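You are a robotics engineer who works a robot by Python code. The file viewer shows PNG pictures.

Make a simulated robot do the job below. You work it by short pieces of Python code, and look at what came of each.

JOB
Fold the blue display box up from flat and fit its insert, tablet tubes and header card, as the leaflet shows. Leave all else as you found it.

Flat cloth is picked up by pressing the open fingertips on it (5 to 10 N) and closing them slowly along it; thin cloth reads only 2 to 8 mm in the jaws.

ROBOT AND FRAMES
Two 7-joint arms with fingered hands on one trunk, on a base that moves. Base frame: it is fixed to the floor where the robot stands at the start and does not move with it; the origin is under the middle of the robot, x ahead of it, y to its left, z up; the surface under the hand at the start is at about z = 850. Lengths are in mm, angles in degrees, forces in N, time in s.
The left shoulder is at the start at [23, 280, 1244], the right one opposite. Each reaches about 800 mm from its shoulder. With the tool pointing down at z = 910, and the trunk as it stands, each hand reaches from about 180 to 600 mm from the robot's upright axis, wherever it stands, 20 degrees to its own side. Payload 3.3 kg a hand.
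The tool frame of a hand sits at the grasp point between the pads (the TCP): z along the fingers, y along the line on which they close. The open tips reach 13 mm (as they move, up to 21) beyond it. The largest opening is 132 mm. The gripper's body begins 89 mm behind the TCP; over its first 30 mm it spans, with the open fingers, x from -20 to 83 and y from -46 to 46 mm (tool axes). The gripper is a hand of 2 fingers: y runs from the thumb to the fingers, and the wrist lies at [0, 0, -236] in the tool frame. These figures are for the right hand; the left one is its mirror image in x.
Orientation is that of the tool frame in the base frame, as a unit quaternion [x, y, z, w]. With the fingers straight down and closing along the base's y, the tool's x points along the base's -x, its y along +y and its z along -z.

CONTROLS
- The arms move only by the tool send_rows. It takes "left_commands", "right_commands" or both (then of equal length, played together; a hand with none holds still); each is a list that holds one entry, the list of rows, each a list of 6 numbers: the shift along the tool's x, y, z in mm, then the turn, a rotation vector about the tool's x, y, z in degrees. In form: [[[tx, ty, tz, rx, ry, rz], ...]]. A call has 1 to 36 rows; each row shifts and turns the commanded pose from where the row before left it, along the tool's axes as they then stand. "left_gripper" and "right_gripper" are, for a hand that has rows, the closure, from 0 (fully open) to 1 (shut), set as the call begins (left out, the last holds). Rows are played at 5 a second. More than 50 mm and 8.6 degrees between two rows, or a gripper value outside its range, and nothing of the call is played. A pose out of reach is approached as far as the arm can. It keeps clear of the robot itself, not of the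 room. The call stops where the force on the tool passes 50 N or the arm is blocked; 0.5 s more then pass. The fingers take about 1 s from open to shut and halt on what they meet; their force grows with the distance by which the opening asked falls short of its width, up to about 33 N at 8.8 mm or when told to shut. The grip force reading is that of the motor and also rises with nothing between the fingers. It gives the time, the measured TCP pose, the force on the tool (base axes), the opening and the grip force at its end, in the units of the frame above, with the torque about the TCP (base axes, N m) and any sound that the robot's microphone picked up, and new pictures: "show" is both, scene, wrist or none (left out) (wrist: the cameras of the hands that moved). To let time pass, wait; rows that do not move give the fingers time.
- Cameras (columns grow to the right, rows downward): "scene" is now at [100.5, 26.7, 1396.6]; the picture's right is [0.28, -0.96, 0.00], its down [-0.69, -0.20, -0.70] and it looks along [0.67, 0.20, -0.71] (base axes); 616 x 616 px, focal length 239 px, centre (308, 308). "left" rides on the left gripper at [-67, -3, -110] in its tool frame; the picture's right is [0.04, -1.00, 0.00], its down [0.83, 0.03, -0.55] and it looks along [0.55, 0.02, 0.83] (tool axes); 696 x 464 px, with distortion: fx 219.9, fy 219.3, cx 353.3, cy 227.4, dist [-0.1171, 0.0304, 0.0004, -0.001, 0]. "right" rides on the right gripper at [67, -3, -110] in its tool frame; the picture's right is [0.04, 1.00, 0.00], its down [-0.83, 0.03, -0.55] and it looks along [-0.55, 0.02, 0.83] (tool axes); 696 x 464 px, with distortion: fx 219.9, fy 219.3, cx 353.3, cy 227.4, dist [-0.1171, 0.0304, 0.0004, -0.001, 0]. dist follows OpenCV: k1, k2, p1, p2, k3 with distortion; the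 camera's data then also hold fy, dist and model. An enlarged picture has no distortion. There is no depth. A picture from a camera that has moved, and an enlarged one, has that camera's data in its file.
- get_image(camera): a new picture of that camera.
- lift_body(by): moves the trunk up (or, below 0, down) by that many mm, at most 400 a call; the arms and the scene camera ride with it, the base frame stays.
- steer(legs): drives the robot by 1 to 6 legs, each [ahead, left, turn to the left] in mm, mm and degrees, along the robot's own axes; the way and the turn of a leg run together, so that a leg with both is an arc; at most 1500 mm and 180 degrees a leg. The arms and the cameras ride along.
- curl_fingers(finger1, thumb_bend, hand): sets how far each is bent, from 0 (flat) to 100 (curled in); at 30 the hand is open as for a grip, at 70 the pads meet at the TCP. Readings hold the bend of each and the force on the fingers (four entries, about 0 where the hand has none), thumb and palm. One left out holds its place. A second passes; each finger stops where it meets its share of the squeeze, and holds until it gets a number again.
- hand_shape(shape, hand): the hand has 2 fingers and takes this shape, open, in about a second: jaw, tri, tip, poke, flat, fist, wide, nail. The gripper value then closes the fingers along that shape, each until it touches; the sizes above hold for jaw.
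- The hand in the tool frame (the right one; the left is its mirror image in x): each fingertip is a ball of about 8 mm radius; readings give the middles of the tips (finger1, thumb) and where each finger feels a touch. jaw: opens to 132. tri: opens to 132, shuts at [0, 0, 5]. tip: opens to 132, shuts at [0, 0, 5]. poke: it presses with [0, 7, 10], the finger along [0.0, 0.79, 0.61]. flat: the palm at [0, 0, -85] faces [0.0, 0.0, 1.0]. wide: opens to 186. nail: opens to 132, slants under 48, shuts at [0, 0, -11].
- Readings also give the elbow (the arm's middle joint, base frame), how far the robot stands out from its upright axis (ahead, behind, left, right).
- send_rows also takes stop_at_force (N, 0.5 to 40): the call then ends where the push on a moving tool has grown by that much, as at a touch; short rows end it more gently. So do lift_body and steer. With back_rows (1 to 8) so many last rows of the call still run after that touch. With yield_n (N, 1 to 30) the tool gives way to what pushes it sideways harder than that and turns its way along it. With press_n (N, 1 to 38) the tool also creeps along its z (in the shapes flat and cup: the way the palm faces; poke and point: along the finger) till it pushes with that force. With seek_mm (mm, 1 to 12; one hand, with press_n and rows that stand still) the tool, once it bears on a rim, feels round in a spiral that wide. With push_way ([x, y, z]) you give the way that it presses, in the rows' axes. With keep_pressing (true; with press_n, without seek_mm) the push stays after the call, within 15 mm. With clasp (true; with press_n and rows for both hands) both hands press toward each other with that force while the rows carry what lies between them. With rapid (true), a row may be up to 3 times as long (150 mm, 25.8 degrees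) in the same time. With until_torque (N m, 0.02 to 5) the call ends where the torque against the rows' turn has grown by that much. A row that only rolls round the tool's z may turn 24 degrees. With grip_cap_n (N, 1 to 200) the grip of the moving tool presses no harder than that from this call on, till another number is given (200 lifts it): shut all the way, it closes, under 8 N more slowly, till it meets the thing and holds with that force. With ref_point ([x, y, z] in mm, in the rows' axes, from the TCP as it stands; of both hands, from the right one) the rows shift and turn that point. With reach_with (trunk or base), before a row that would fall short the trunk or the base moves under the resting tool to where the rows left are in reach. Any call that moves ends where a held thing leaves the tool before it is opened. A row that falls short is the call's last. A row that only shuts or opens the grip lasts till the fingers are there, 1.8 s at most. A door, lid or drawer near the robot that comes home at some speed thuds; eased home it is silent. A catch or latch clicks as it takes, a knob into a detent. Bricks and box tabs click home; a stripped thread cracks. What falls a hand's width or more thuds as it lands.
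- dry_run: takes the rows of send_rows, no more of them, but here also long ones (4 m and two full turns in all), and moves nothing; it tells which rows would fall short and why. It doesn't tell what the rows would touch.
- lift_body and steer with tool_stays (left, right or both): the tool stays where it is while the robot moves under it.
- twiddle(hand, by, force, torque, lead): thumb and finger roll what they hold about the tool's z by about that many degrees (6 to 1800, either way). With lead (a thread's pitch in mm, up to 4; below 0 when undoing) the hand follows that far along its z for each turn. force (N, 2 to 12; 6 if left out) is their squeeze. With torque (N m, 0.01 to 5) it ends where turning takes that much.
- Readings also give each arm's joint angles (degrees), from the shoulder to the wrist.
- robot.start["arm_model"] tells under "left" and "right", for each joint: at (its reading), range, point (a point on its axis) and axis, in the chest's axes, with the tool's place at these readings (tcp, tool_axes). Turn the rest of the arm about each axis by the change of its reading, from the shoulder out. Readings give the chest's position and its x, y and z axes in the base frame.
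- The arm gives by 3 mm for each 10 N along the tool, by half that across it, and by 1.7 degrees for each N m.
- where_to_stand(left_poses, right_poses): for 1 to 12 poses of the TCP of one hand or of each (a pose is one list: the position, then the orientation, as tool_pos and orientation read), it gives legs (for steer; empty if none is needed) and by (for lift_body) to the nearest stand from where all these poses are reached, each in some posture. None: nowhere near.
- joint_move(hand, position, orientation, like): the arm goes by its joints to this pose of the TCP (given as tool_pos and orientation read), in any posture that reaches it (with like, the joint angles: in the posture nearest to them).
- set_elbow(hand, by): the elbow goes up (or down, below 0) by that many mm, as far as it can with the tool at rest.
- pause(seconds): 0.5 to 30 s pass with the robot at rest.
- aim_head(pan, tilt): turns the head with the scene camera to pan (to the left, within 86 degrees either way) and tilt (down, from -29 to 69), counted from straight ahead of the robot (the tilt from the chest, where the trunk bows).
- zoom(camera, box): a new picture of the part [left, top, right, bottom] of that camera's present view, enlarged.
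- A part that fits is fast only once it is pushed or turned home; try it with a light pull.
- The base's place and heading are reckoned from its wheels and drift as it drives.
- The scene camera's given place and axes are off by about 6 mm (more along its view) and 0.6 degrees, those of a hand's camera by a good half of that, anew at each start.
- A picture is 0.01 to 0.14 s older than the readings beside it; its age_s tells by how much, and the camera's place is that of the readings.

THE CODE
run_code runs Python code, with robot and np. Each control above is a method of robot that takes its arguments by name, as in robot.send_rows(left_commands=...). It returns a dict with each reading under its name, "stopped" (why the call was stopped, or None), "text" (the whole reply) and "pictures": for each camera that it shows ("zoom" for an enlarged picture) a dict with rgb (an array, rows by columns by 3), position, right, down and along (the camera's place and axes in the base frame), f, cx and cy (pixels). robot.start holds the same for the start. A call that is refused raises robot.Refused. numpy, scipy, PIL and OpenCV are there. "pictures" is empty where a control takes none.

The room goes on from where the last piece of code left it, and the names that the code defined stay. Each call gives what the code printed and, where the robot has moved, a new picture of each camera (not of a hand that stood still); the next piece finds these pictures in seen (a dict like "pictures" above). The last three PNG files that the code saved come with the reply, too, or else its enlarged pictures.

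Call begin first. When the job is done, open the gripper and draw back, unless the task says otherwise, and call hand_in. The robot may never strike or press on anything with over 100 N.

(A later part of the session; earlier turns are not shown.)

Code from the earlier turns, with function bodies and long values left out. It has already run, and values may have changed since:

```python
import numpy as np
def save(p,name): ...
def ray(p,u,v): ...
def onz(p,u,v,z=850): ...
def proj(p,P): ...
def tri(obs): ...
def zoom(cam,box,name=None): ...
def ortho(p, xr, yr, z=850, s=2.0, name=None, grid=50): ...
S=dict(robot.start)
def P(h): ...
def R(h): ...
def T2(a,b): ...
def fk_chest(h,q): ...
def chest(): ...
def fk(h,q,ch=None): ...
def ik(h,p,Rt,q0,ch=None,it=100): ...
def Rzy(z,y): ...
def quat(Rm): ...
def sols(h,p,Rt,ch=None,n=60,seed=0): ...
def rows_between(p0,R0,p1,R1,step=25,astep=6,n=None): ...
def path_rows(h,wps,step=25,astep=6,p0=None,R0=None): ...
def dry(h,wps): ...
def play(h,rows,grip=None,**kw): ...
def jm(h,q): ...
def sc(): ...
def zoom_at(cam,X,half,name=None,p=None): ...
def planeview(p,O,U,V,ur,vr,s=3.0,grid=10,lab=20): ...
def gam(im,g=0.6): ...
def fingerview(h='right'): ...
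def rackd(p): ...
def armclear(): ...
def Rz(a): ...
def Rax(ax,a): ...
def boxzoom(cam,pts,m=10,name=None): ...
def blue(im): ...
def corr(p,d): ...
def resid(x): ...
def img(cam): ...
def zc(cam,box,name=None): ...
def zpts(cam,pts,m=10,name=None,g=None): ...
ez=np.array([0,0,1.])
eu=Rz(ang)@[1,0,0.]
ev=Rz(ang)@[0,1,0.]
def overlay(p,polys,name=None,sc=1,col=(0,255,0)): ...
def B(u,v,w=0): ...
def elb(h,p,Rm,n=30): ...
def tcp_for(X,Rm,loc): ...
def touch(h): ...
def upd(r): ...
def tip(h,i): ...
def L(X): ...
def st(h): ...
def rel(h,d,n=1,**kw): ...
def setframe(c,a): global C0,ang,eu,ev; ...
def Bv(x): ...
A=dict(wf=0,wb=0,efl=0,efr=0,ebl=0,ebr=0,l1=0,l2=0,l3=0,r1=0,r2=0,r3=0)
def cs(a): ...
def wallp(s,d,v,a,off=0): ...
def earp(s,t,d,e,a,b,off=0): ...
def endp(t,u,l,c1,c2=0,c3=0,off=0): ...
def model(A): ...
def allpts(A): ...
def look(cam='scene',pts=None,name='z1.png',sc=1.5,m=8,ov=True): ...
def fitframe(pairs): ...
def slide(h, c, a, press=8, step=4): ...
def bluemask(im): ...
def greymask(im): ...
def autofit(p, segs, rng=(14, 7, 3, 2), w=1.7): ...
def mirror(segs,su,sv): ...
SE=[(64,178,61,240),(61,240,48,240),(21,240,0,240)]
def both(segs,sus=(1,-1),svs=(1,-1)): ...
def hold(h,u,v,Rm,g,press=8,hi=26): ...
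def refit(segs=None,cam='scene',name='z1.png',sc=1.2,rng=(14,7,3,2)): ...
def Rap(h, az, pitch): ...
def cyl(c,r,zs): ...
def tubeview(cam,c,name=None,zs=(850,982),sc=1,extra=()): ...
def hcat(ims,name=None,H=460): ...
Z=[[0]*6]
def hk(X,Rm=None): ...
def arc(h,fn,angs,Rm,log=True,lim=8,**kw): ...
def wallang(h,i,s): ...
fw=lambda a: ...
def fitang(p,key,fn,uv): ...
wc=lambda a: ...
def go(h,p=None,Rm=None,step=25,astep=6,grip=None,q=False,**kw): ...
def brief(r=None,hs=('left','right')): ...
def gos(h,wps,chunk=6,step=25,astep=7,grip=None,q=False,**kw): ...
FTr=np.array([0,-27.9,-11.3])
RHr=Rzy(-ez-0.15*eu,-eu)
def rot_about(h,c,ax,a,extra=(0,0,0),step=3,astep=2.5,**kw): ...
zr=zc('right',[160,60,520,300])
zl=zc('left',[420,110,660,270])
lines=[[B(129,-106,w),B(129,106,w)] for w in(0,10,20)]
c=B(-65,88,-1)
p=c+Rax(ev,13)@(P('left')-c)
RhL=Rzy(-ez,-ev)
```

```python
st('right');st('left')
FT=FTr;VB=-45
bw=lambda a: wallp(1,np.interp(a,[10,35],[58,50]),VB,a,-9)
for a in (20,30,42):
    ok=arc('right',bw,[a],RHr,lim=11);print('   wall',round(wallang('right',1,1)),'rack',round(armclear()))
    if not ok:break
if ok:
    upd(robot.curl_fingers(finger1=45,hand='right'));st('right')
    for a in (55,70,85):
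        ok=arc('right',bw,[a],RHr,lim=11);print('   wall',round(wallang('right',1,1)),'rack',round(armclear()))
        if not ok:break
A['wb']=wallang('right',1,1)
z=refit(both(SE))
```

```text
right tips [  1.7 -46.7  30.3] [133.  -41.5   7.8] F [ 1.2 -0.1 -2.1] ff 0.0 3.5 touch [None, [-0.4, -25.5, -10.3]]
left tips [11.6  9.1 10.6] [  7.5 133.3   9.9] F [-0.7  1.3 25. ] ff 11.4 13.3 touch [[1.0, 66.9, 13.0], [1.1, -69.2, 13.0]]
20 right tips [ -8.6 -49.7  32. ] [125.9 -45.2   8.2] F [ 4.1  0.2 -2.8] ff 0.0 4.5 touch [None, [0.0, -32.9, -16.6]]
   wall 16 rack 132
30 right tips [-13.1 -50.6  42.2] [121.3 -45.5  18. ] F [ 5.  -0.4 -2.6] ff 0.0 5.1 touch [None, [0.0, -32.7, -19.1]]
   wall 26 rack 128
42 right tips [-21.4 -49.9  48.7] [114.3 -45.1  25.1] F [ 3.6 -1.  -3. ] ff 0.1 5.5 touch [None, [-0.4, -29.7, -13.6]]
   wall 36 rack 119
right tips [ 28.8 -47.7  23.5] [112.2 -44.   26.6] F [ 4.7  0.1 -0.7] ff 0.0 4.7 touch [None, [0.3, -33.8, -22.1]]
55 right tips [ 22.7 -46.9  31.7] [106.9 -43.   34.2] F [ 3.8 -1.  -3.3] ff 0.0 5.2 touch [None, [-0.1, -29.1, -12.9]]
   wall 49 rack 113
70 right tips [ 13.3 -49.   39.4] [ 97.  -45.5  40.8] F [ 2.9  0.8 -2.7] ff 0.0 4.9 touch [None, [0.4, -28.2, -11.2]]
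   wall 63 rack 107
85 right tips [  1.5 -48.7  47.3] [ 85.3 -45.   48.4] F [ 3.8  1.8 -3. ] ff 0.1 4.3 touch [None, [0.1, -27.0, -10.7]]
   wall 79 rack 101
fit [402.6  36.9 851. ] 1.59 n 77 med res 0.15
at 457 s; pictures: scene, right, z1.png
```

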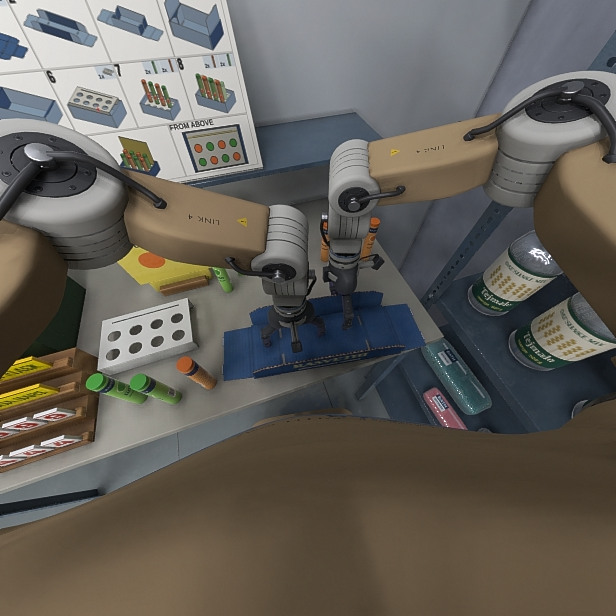

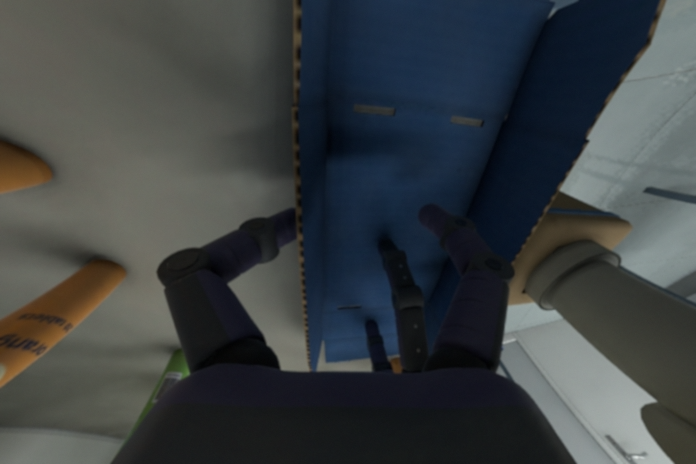

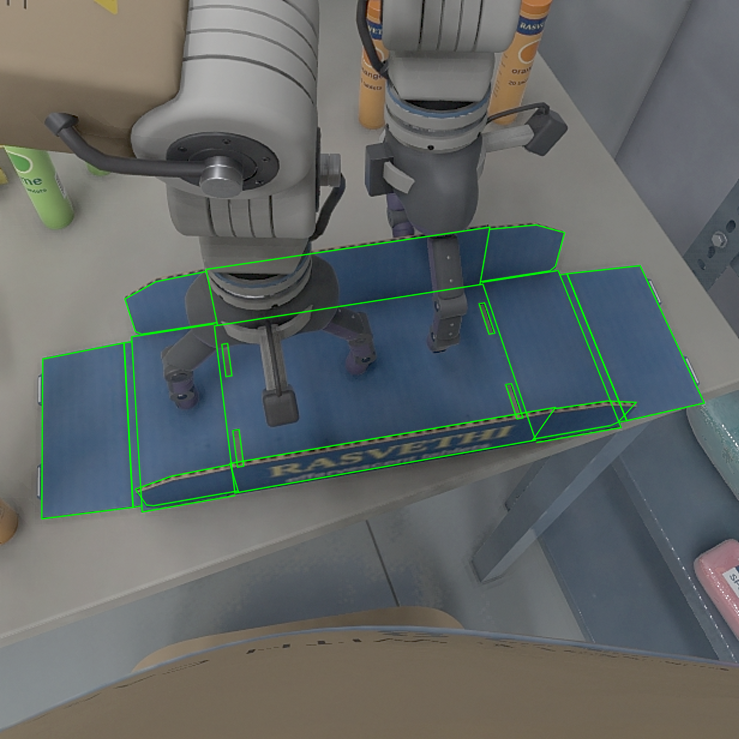

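```python
arc('right',bw,[65,50,38],RHr,log=False);st('right')
go('left',P('left')+[0,0,14],q=True)
hold('left',-6,74,Rzy(-ez,-ev),0.18,press=24);r=play('left',Z*3,press_n=24,keep_pressing=True)
VB=-38
for a,ln in ((55,0.15),(75,0.17),(95,0.22),(112,0.28),(126,0.33),(136,0.36)):
    ok=arc('right',bw,[a],Rzy(-ez-ln*eu,-eu),lim=11);print('   wall',round(wallang('right',1,1)),'rack',round(armclear()))
    if not ok or armclear()<88:break
A['wb']=wallang('right',1,1)
a=zpts('right',[B(100,-106,0),B(100,130,60),B(-20,130,0),B(-20,-100,60)],g=0.6);overlay(a,model(A),'z1.png')
```

```text
right tips [ 32.  -49.7  19.6] [111.9 -46.5  24.5] F [1.  1.1 0.1] ff 0.1 0.0 touch None
left tips [-6.5 11.4  9.9] [ -6.3 136.6   9.7] F [-0.5  1.4 24.6] ff 12.5 12.2 touch [[-1.1, 65.0, 12.7], [-1.9, -68.7, 11.5]]
rack 123.70899999999999
55 right tips [ 23.7 -38.7  32.5] [105.1 -38.1  35.9] F [ 1.4 -1.4  0.2] ff 0.1 1.6 touch [None, [0.0, -23.2, -14.3]]
   wall 52 rack 122
75 right tips [  9.  -36.6  43.5] [ 92.1 -35.7  43.6] F [ 2.4 -1.1 -2. ] ff 0.0 2.9 touch [None, [0.8, -25.3, -11.2]]
   wall 69 rack 116
95 right tips [ -8.3 -38.9  53.2] [ 76.6 -38.5  49.2] F [ 3.9  0.9 -3.2] ff 0.0 4.1 touch [None, [-0.2, -25.8, -8.0]]
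   wall 89 rack 107
112 right tips [-23.  -39.   56.3] [ 61.8 -38.6  48.2] F [ 4.8  0.3 -1.1] ff 0.0 4.1 touch [None, [-0.5, -27.3, -6.3]]
   wall 107 rack 107
126 right tips [-34.4 -38.3  57.2] [ 49.9 -37.2  44.9] F [ 6.8 -0.2  0.8] ff 0.0 5.4 touch [None, [-3.4, -33.0, -1.5]]
   wall 122 rack 113
136 right tips [-42.2 -37.5  54. ] [ 41.8 -36.8  39.9] F [ 6.1 -0.3  2.6] ff 0.0 6.7 touch [None, [-1.0, -32.7, 0.0]]
   wall 134 rack 113
at 475 s; pictures: scene, right, left, z1.png
```

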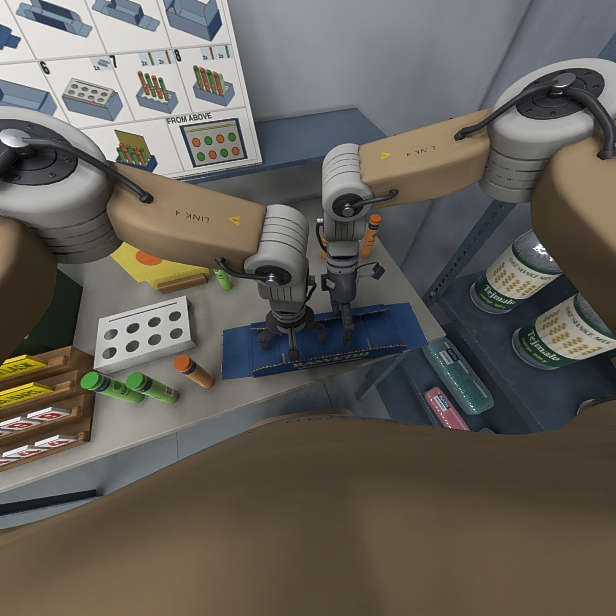

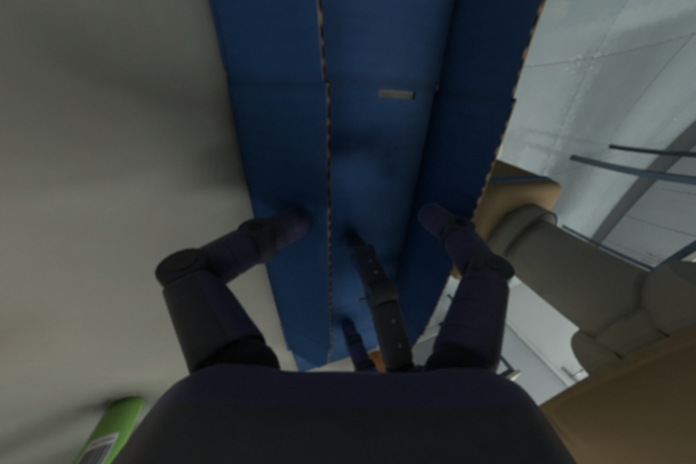

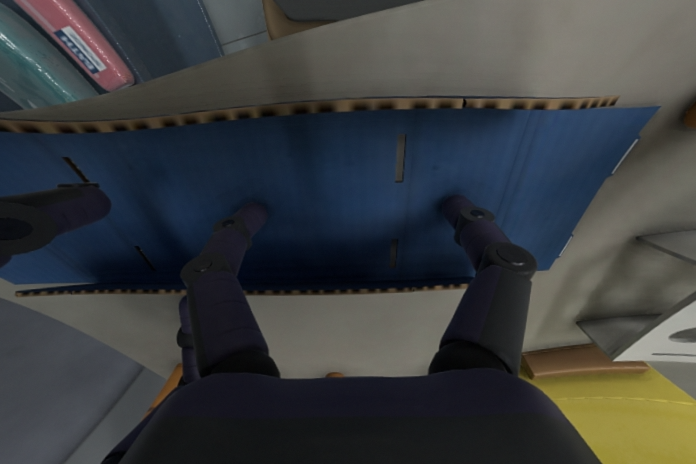

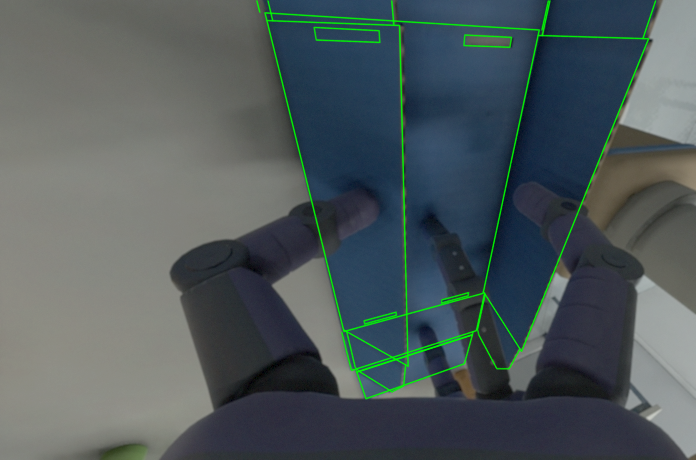

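```python
for a,ln in ((120,0.3),(100,0.22),(80,0.17)):
    arc('right',bw,[a],Rzy(-ez-ln*eu,-eu),log=False)
st('right')
go('right',P('right')+[8,0,60],step=10,q=True)
A['wb']=93
z=refit(both(SE),sc=1.5)
a=zpts('right',[B(80,-120,0),B(80,130,60),B(-80,130,0),B(-80,-120,60)],g=0.6);overlay(a,model(A),'z2.png',1.3)
```

```text
right tips [  3.1 -37.7  47.2] [ 82.5 -37.5  50.2] F [1.2 0.2 0.3] ff 0.0 0.0 touch None
fit [401.7  36.6 851. ] 1.2 n 69 med res 0.13
at 480 s; pictures: scene, right, z1.png, z2.png
```

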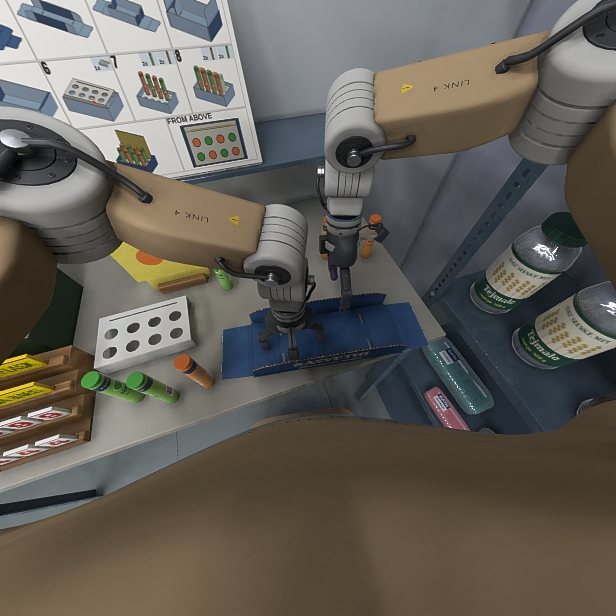

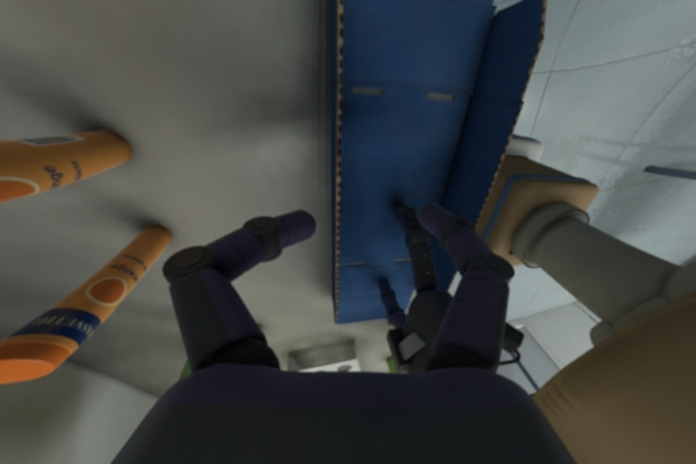

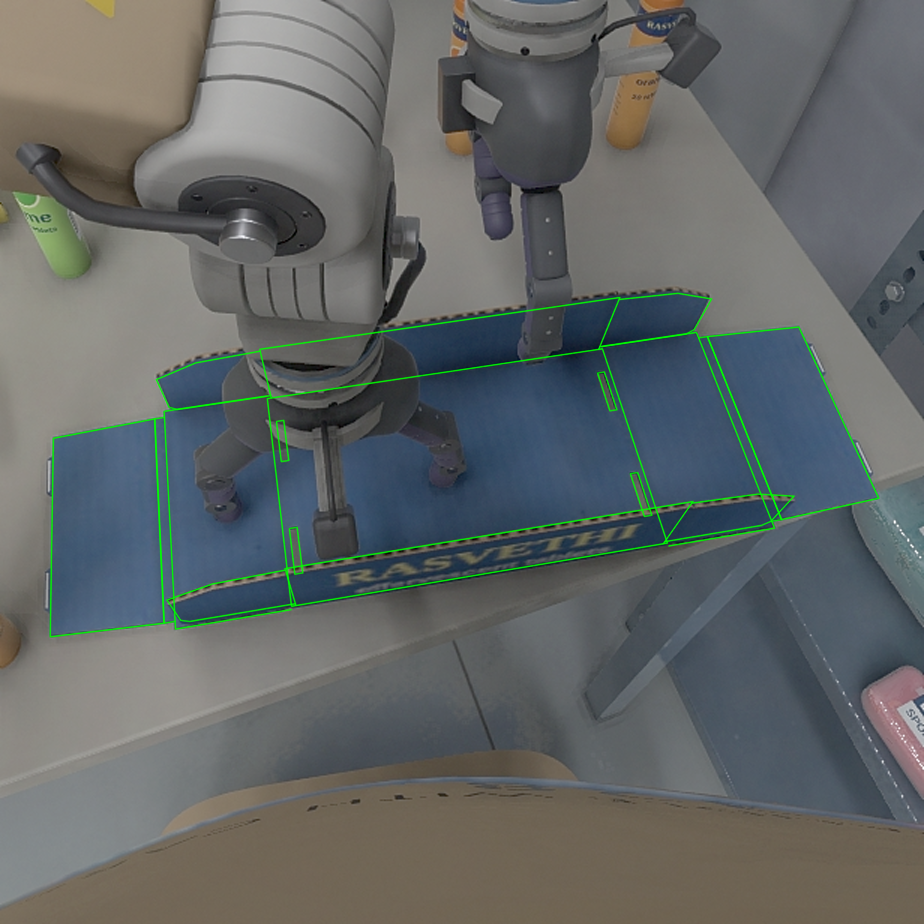

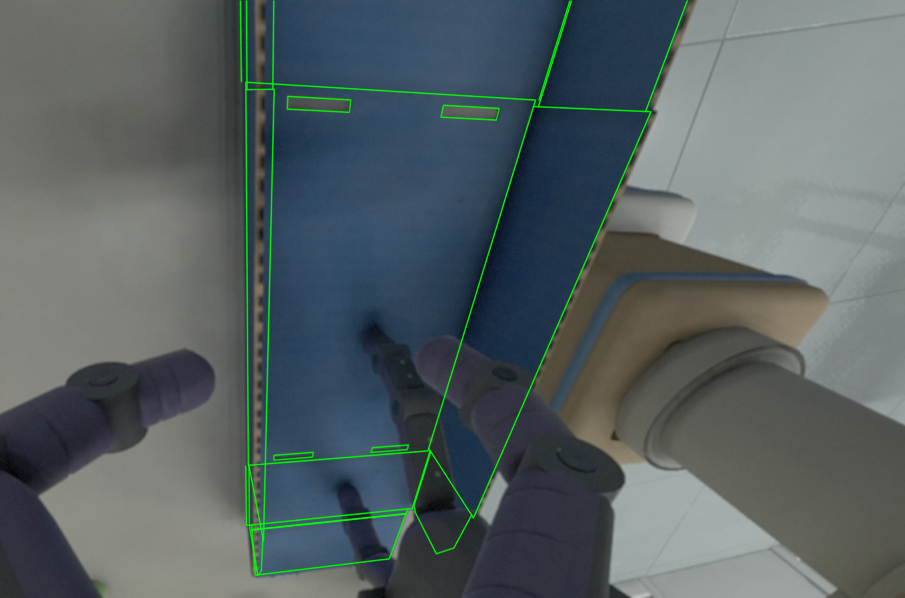

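```python
A['wb']=90.5;A['wf']=89
go('left',P('left')+[0,0,20],q=True);go('left',P('left')+[10,20,100],q=True)
upd(robot.hand_shape(shape='jaw',hand='right'))
go('right',P('right')+[10,15,15],Rzy(-ez,-eu),grip=0.6,q=True)
r=upd(robot.steer(legs=[[-50,14,0]]));print(S['robot x, y, heading'],armclear())
gos('left',[([405,200,985],Rzy(-ez,-eu))],q=True)
gos('right',[([420,15,975],Rzy(-ez,-ev))],grip=0.6,chunk=5,astep=8)
upd(robot.hand_shape(shape='wide',hand='left'));upd(robot.pause(seconds=1))
WM=[]
for g in (0.0,0.15,0.25,0.35,0.5,0.65,0.8,0.9):
    play('left',Z*4,g);f=S['left_fingertips'];WM.append([g,(f[0][1]-f[1][1])/2,(f[0][2]+f[1][2])/2]);print(g,f,S['left_grip_width'])
z=refit(both(SE))
```

```text
[34.1, 132.7, 0.3] 133.4885
right t 492.5 p [418.3  14.1 975. ] z [0.0, 0.0, -1.0] y [0.02, -1.0, 0.0] F [0.5, 1.0, -0.1] w 51.9 gf 0.1
   elbow [321.0, -150.1, 1374.0] rack 135 q [120.8, 5.2, -124.7, 100.1, -54.1, 24.0, -88.0]
0.0 [[0.4, 102.4, -12.6], [0.3, -101.4, -14.8]] 185.9
0.15 [[0.4, 86.6, -2.8], [-0.4, -88.2, -3.1]] 159.6
0.25 [[0.0, 76.1, 3.1], [-0.2, -78.3, 3.7]] 133.6
0.35 [[-0.1, 67.9, 5.0], [0.3, -69.5, 3.6]] 120.2
0.5 [[0.4, 54.0, 4.6], [-0.5, -55.2, 4.9]] 92.2
0.65 [[0.4, 40.3, 5.2], [-0.2, -41.1, 4.4]] 65.2
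0.8 [[-0.5, 25.8, 5.4], [-0.2, -26.7, 5.2]] 36.4
0.9 [[-0.3, 17.7, 4.8], [-0.3, -17.8, 4.2]] 18.5
fit [401.6  36.6 851. ] 1.21 n 69 med res 0.13
at 511 s; pictures: scene, right, left, z1.png
```

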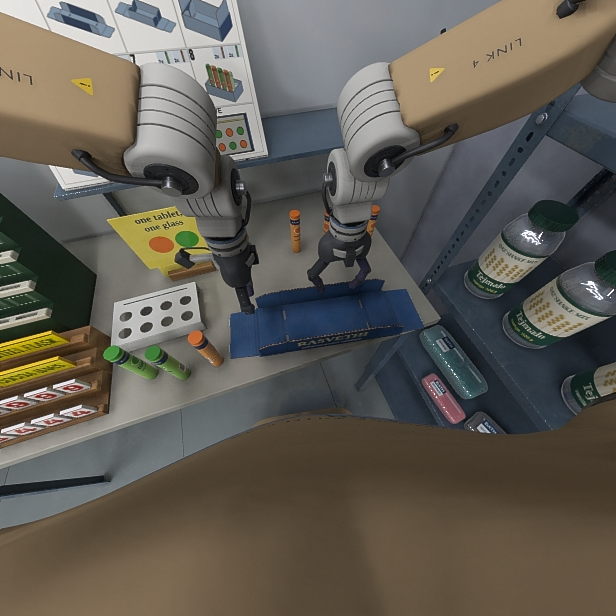

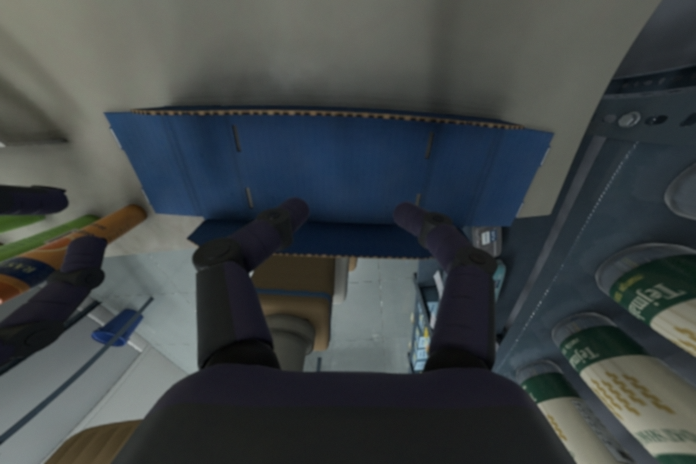

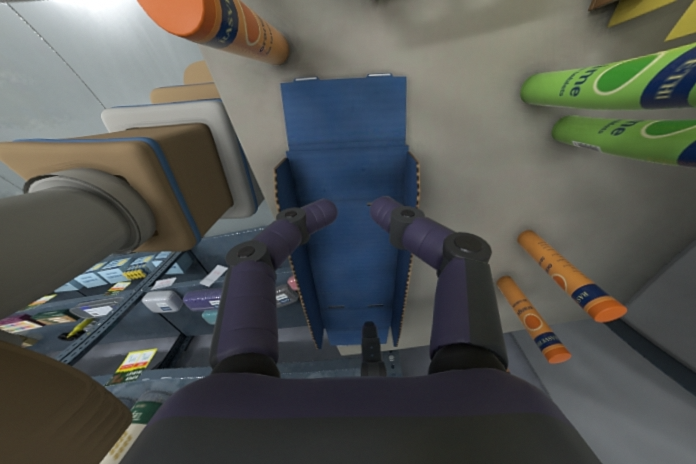

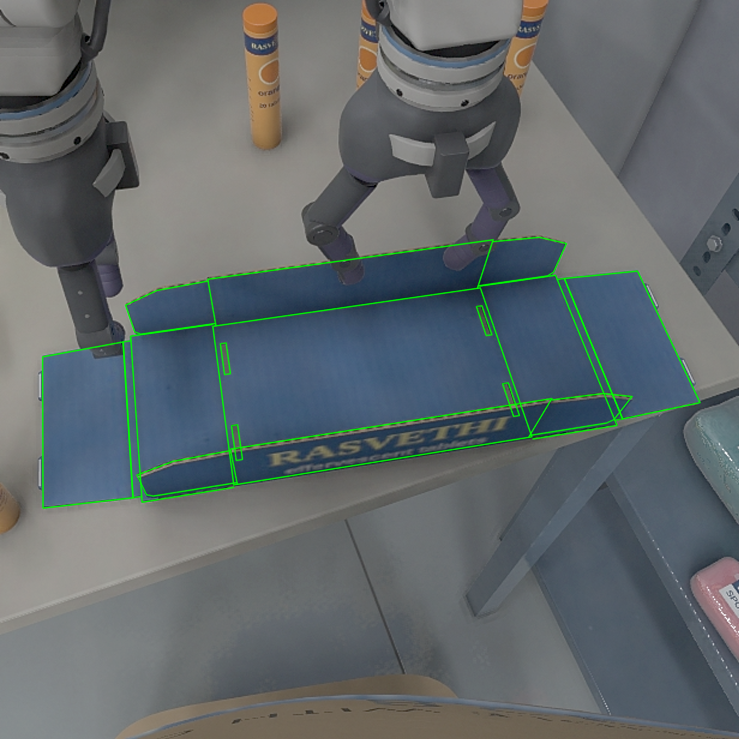

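```python
go('right',B(0,-33,45),Rzy(-ez,-ev),step=15,q=True)
hold('right',0,-33,Rzy(-ez,-ev),0.6,press=16)
WM=np.array(WM)
RE=Rzy(-ez-0.7*ev,-eu)
def earstep(b,r=46,w=28,uc=0,off=9):
    c,s=cs(b);hu=66.5-r*s+off*c;v=106+r*c+off*s
    g=float(np.interp(-hu,-WM[:,1],WM[:,0]));zt=float(np.interp(g,WM[:,0],WM[:,2]))
    return B(uc,v,w)-RE[:,2]*zt,g
p,g=earstep(-10);print(g)
play('left',Z*4,g)
gos('left',[(p+[0,0,70],RE),(p,RE)],step=10,q=True);st('left')
ims=[]
for b in (10,25,40,55,70,85):
    p,g=earstep(b);r=go('left',p,RE,step=4,grip=g,q=True);print(b,end=' ');st('left')
    if b in(40,85):
        A['efl']=A['ebl']=b;a=zpts('left',[B(-90,170,0),B(90,170,0),B(-80,60,64),B(80,60,64),B(0,40,0)],g=0.6);ims.append(overlay(a,model(A)))
    if np.linalg.norm(S['left_force'])>9:break
hcat(ims,'z1.png')
```

```text
right tips [  0.4 -67.6  10.3] [-0.8  1.6 10.7] F [-2.5 -2.6 17.5] ff 11.7 5.4 touch [[-1.4, 35.0, 13.0], [-2.3, -38.2, 14.1]]
rack 130.848
0.18969523578638559
left tips [-75.9 147.7  26.4] [ 76.7 146.   26.9] F [-0.3  0.8  0.2] ff 0.6 0.7 touch [[0.6, 62.0, -24.3], [0.1, -63.1, -24.8]]
10 left tips [-57.2 148.9  23.8] [ 63.1 150.1  24.8] F [-0.6 -0.3 -0.4] ff 1.2 1.1 touch [[1.7, 52.2, 9.7], [2.5, -55.9, 8.3]]
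25 left tips [-28.6 152.1  26.5] [ 36.3 152.4  25.7] F [-0.1  0.9 -0.4] ff 0.9 1.0 touch [[3.9, 24.2, 8.0], [3.7, -30.3, 8.3]]
40 left tips [-43.7 148.7  28.2] [ 48.1 148.1  30.4] F [-0.5  1.  -0.5] ff 0.3 0.3 touch [[3.7, 37.9, 7.5], [3.0, -41.3, 6.7]]
55 left tips [-33.9 140.4  28.5] [ 35.3 140.7  27.3] F [0.1 0.1 0.7] ff 0.2 0.1 touch None
70 left tips [-23.6 131.2  28.9] [ 23.7 130.8  29.7] F [ 0.2  0.6 -0.4] ff 0.0 0.1 touch None
85 left tips [-21.1 118.7  28.9] [ 21.8 118.7  29.3] F [ 0.7 -0.   0.2] ff 0.1 0.0 touch None
at 530 s; pictures: scene, right, left, z1.png
```

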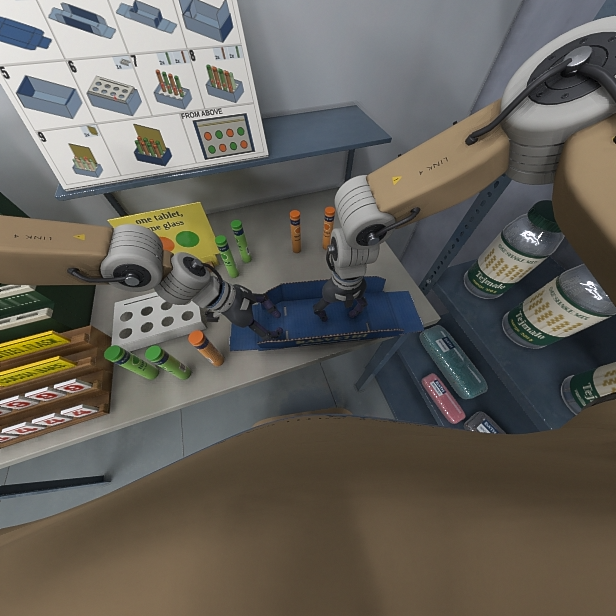

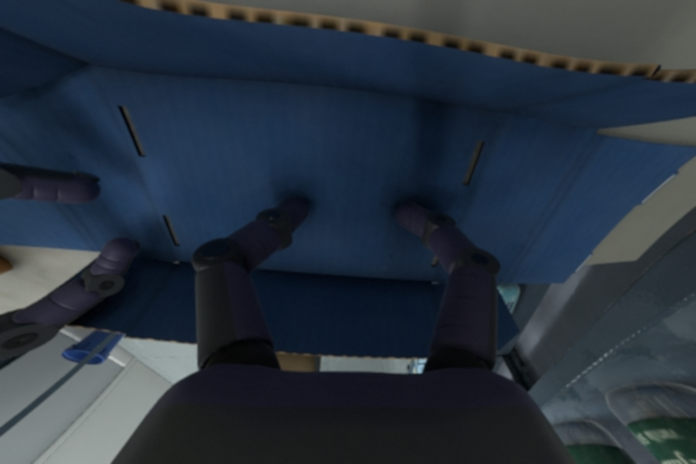

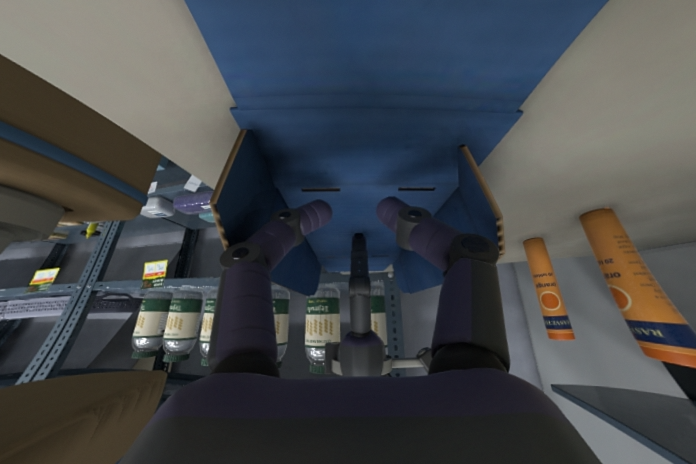

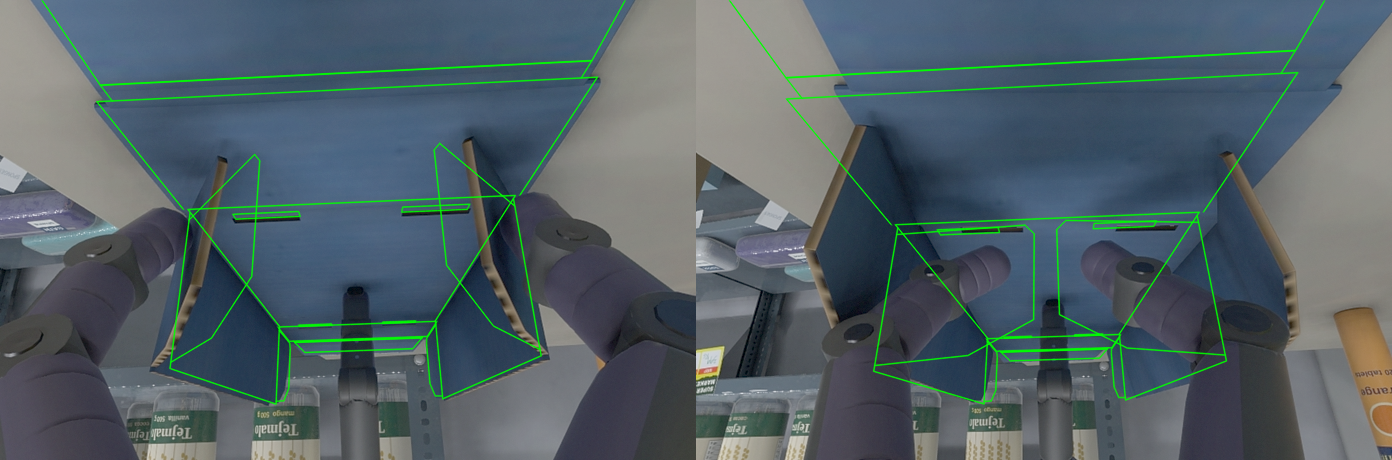

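```python
go('left',P('left')+ez*65+ev*20,step=10,q=True)
A['efl']=8;A['ebl']=18
z=refit(both(SE),sc=1.3)
a=zpts('left',[B(-90,170,0),B(90,170,0),B(-80,60,64),B(80,60,64),B(0,40,0)],g=0.6);overlay(a,model(A),'z2.png')
```

```text
fit [407.4  35.7 851. ] -1.98 n 59 med res 0.13
at 532 s; pictures: scene, left, z1.png, z2.png
```

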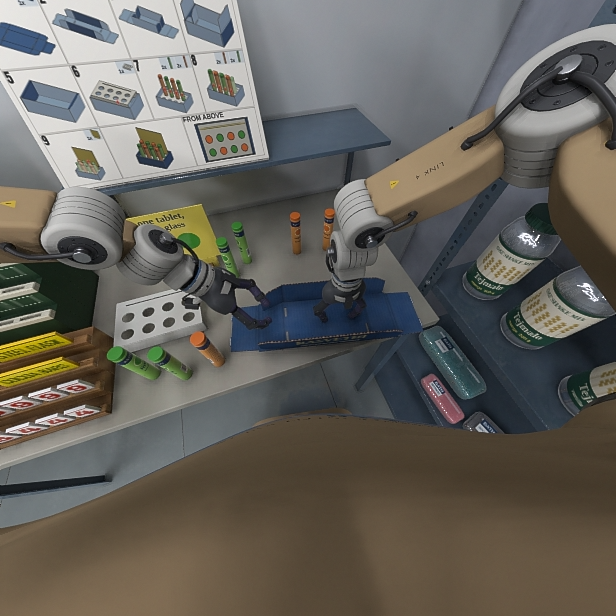

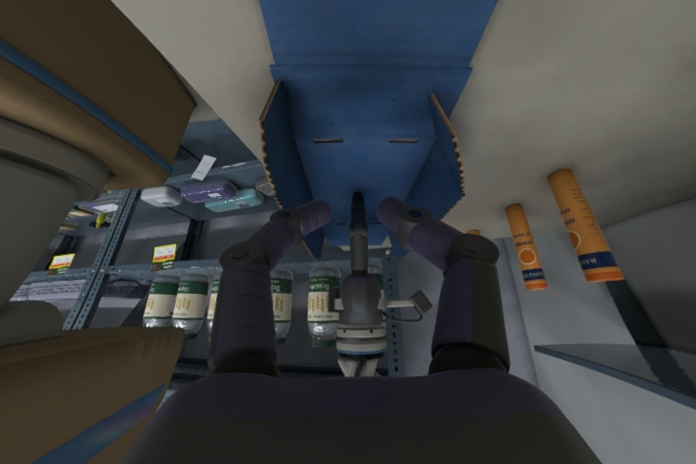

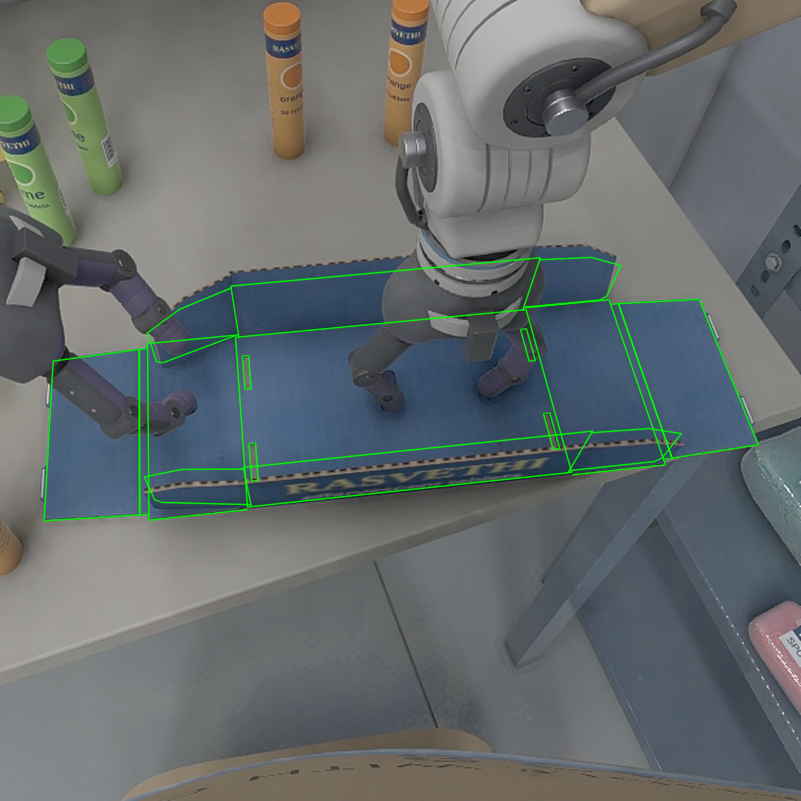

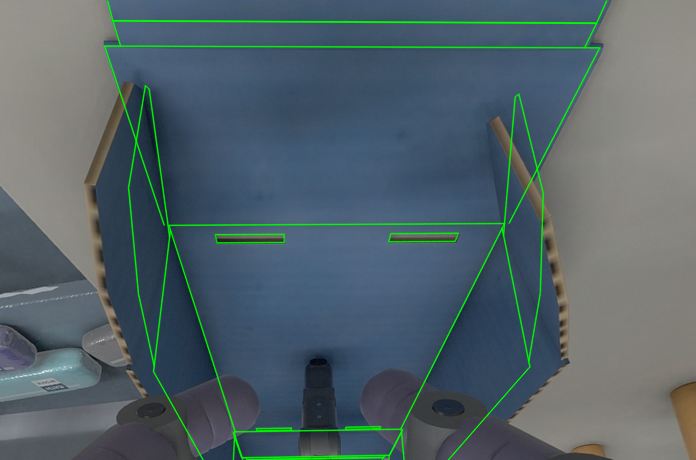

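```python
wcb=lambda a: wallp(1,63.5,106,a)
fitang(a,'wf',wc,(131,372));fitang(a,'wb',wcb,(566,361))
upd(robot.pause(seconds=30))
a=zpts('left',[B(-90,170,0),B(90,170,0),B(-80,60,64),B(80,60,64),B(0,40,0)],g=0.6);im0=overlay(a,model(A))
RW=Rzy(-ez-0.35*ev,-eu)
def wallstep(a,d=52,v=80):
    x=wallp(1,d,v,a,-9);g=float(np.interp(-x[0],-WM[:,1],WM[:,0]));zt=float(np.interp(g,WM[:,0],WM[:,2]))
    return B(0,v,x[2])-RW[:,2]*zt,g
p,g=wallstep(66);play('left',Z*5,g)
gos('left',[(p+[0,0,45],RW),(p,RW)],step=10,q=True);st('left')
for a_ in (85,100,112,122):
    p,g=wallstep(a_);r=go('left',p,RW,step=4,grip=g,q=True,grip_cap_n=8);play('left',Z*3);print(a_,round(g,2),end=' ');st('left');print('  ',round(wallang('left',0,-1)),round(wallang('left',1,1)),S['left_finger_force'])
    if max(wallang('left',0,-1),wallang('left',1,1))>126:break
hcat([im0],'z1.png')
```

```text
wf 82.0 res 2.1
wb 78.0 res 1.6
left tips [-93.5  78.4  43.5] [98.5 79.7 45.4] F [-0.3  0.2  1. ] ff 0.8 0.0 touch [[-1.6, 79.1, -27.6], None]
85 0.22 left tips [-71.   79.8  49.8] [72.  79.7 50.9] F [0.6 0.8 0.1] ff 0.4 1.2 touch [[0.6, 63.5, -0.5], [-0.3, -63.4, -5.7]]
   95 94 1.0
100 0.38 left tips [-63.8  79.   50.1] [69.7 80.1 50.3] F [ 2.3 -0.4 -1.5] ff 0.8 2.9 touch [[0.1, 58.0, 6.8], [-0.6, -61.0, 4.2]]
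   104 97 1.7
112 0.49 left tips [-57.7  79.7  52.3] [61.5 80.  52.4] F [ 4.2 -1.4 -1.6] ff 2.2 6.0 touch [[-0.8, 50.3, 8.3], [-0.7, -55.5, 6.4]]
   110 106 8.2
122 0.59 left tips [-55.6  78.3  50.2] [64.4 79.  53.5] F [6.2 0.  3. ] ff 2.5 7.2 touch [[-0.9, 49.5, 9.4], [0.4, -57.2, 6.2]]
   113 102 7.7
at 575 s; pictures: scene, left, z1.png
```

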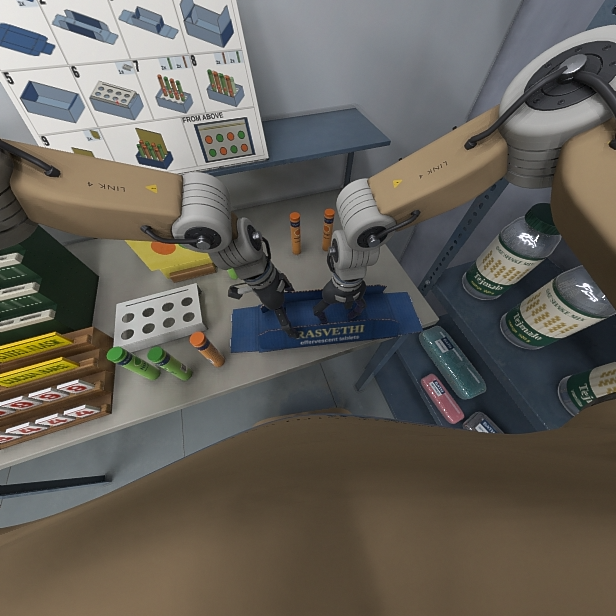

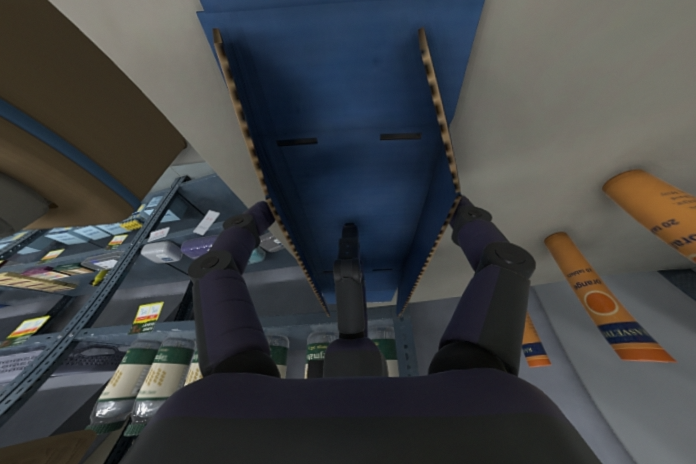

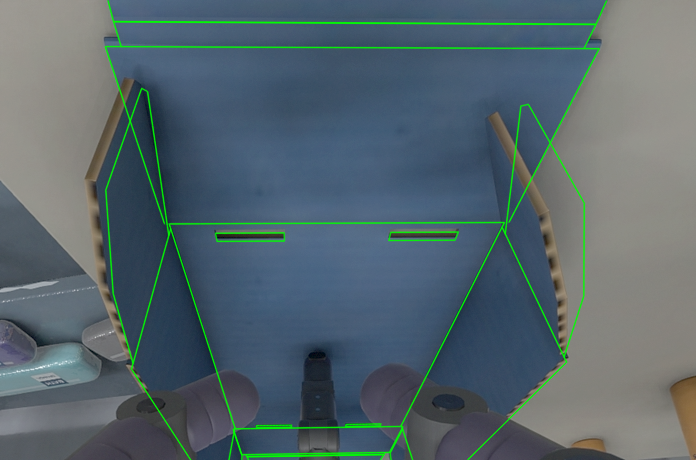

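```python
for a_ in (105,92,80,66):
    p,g=wallstep(a_);r=go('left',p,RW,step=4,grip=g,q=True);play('left',Z*2);print(a_,round(g,2),end=' ');st('left')
go('left',P('left')+ez*40+ev*45,RE,step=10,q=True)
z=refit(both(SE),sc=1.3)
a=zpts('left',[B(-90,170,0),B(90,170,0),B(-80,60,64),B(80,60,64),B(0,40,0)],g=0.6);overlay(a,model(A),'z2.png')
```

```text
105 0.42 left tips [-58.3  79.5  49.8] [62.4 81.3 52.7] F [3.6 0.2 2.4] ff 1.6 5.3 touch [[-0.6, 51.1, 9.4], [0.0, -58.3, 5.8]]
92 0.29 left tips [-69.1  78.9  48.6] [70.3 78.9 49.6] F [1.7 0.2 0.3] ff 0.5 2.3 touch [[0.5, 62.3, 5.1], [0.7, -63.1, -2.8]]
80 0.18 left tips [-85.5  80.1  50.9] [83.4 79.3 51.9] F [-1.2  0.4  0. ] ff 0.1 0.0 touch None
66 0.06 left tips [-92.3  79.8  44.5] [97.4 80.  46.7] F [ 0.1  0.1 -0.3] ff 0.0 0.0 touch None
fit [407.   35.1 851. ] -1.51 n 54 med res 0.27
at 584 s; pictures: scene, left, z1.png, z2.png
```

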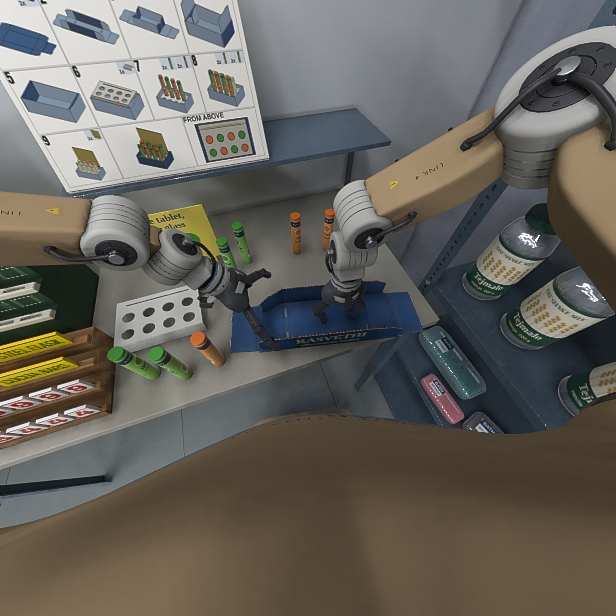

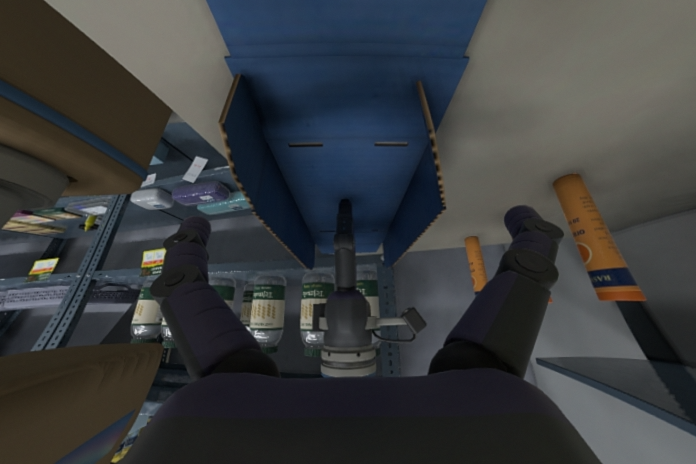

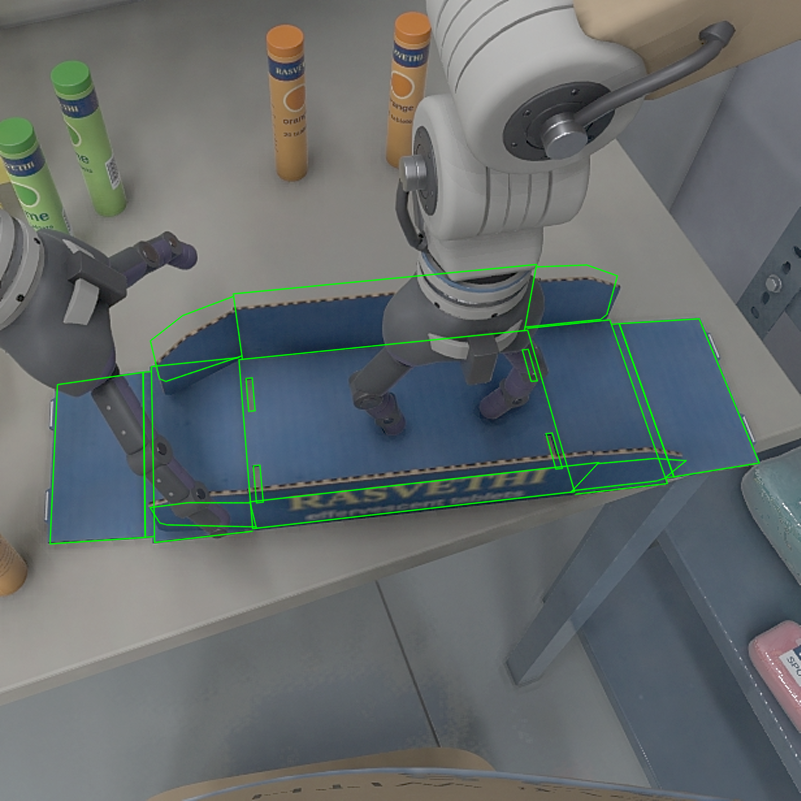

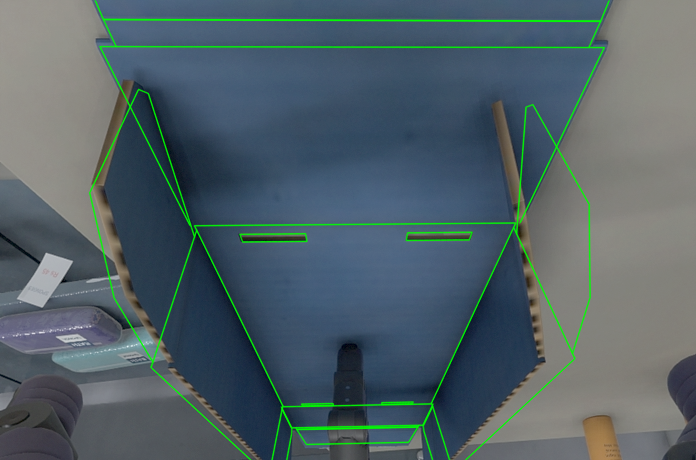

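```python
A['wf']=A['wb']=88.5;A['efl']=3;A['ebl']=30
def earang(h,i,s):
    t=L(tip(h,i));x=66.5-s*t[0];y=t[1]-106;r=np.hypot(x,y)
    return np.degrees(np.arctan2(x,y)+np.arcsin(9/r)),r
RE=Rzy(-ez-0.7*ev,-eu)
p,g=earstep(-16,r=42);play('left',Z*3,g)
gos('left',[(p+[0,0,45],RE),(p,RE)],step=10,q=True);st('left')
for b in (10,30,50,65,80):
    p,g=earstep(b,r=42,w=30);r=go('left',p,RE,step=4,q=True);play('left',Z*5,g,grip_cap_n=3.5)
    print(b,round(g,2),end=' ');st('left');print('   ',np.round(earang('left',0,-1)),np.round(earang('left',1,1)))
    if np.linalg.norm(S['left_force'])>7 or not touch('left'):break
A['efl']=earang('left',0,-1)[0];A['ebl']=earang('left',1,1)[0]
a=zpts('left',[B(-90,170,0),B(90,170,0),B(-80,60,64),B(80,60,64),B(0,40,0)],g=0.6);overlay(a,model(A),'z2.png')
```

```text
left tips [-86.2 144.2  27.7] [ 88.5 145.1  28.3] F [-0.4 -0.1 -0.5] ff 0.0 0.0 touch None
10 0.36 left tips [-68.5 148.8  28.3] [ 67.4 148.4  29.5] F [-0.1 -0.2 -0.5] ff 0.0 0.0 touch None
    [ 9. 43.] [11. 42.]
at 591 s; pictures: scene, left, z2.png
```

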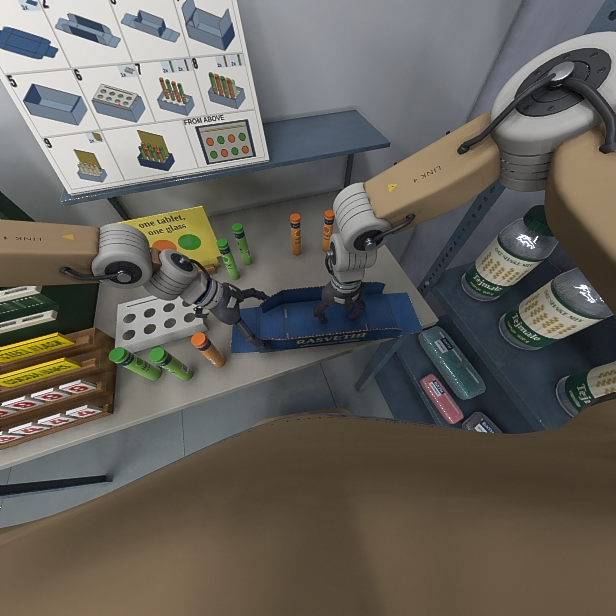

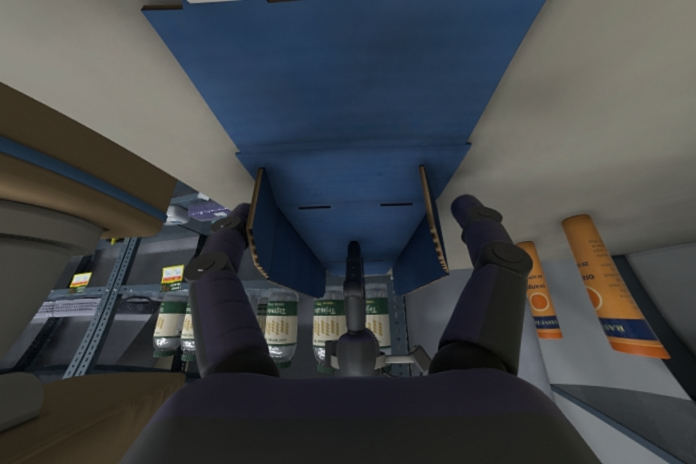

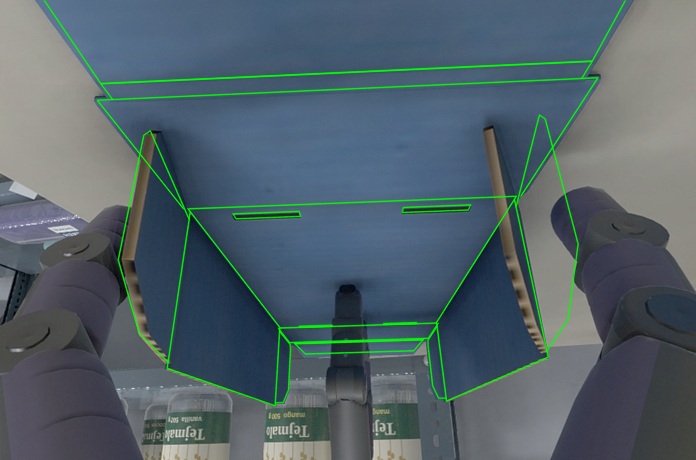

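```python
for b in (30,45,58,70,85):
    p,g=earstep(b,r=42,w=30);r=go('left',p,RE,step=4,q=True);play('left',Z*5,g,grip_cap_n=3.5)
    print(b,round(g,2),end=' ');st('left');print('   ',np.round(earang('left',0,-1)),np.round(earang('left',1,1)))
    if np.linalg.norm(S['left_force'])>7 or (b>40 and not touch('left')):break
A['efl']=earang('left',0,-1)[0];A['ebl']=earang('left',1,1)[0]
a=zpts('left',[B(-90,170,0),B(90,170,0),B(-80,60,64),B(80,60,64),B(0,40,0)],g=0.6);overlay(a,model(A),'z2.png')
```

```text
30 0.51 left tips [-50.3 146.6  28.8] [ 56.8 146.4  29. ] F [-1.  -0.4  0.2] ff 0.9 0.2 touch [[3.7, 44.5, 8.0], None]
    [34. 44.] [26. 42.]
45 0.62 left tips [-37.5 141.   30.7] [ 42.9 141.5  30.5] F [ 0.6  0.7 -0.5] ff 1.1 0.8 touch [[3.9, 32.1, 8.4], [5.0, -36.9, 8.0]]
    [51. 45.] [46. 43.]
58 0.7 left tips [-29.9 136.4  31.1] [ 35.  136.2  30.9] F [0.7 1.4 1.2] ff 1.0 0.9 touch [[6.1, 30.3, 13.5], [4.8, -31.9, 8.4]]
    [61. 48.] [58. 44.]
70 0.76 left tips [-28.  128.6  30. ] [ 29.5 127.9  30.7] F [ 0.2  0.7 -0.4] ff 0.9 0.9 touch [[5.3, 26.0, 13.7], [6.1, -30.3, 10.2]]
    [71. 45.] [72. 43.]
85 0.81 left tips [-21.1 119.3  28.6] [ 27.3 119.3  29.7] F [1.5 1.7 0.5] ff 0.7 0.8 touch [[5.0, 22.0, 13.4], [5.2, -27.3, 13.8]]
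    [85. 47.] [84. 41.]
at 602 s; pictures: scene, left, z2.png
```

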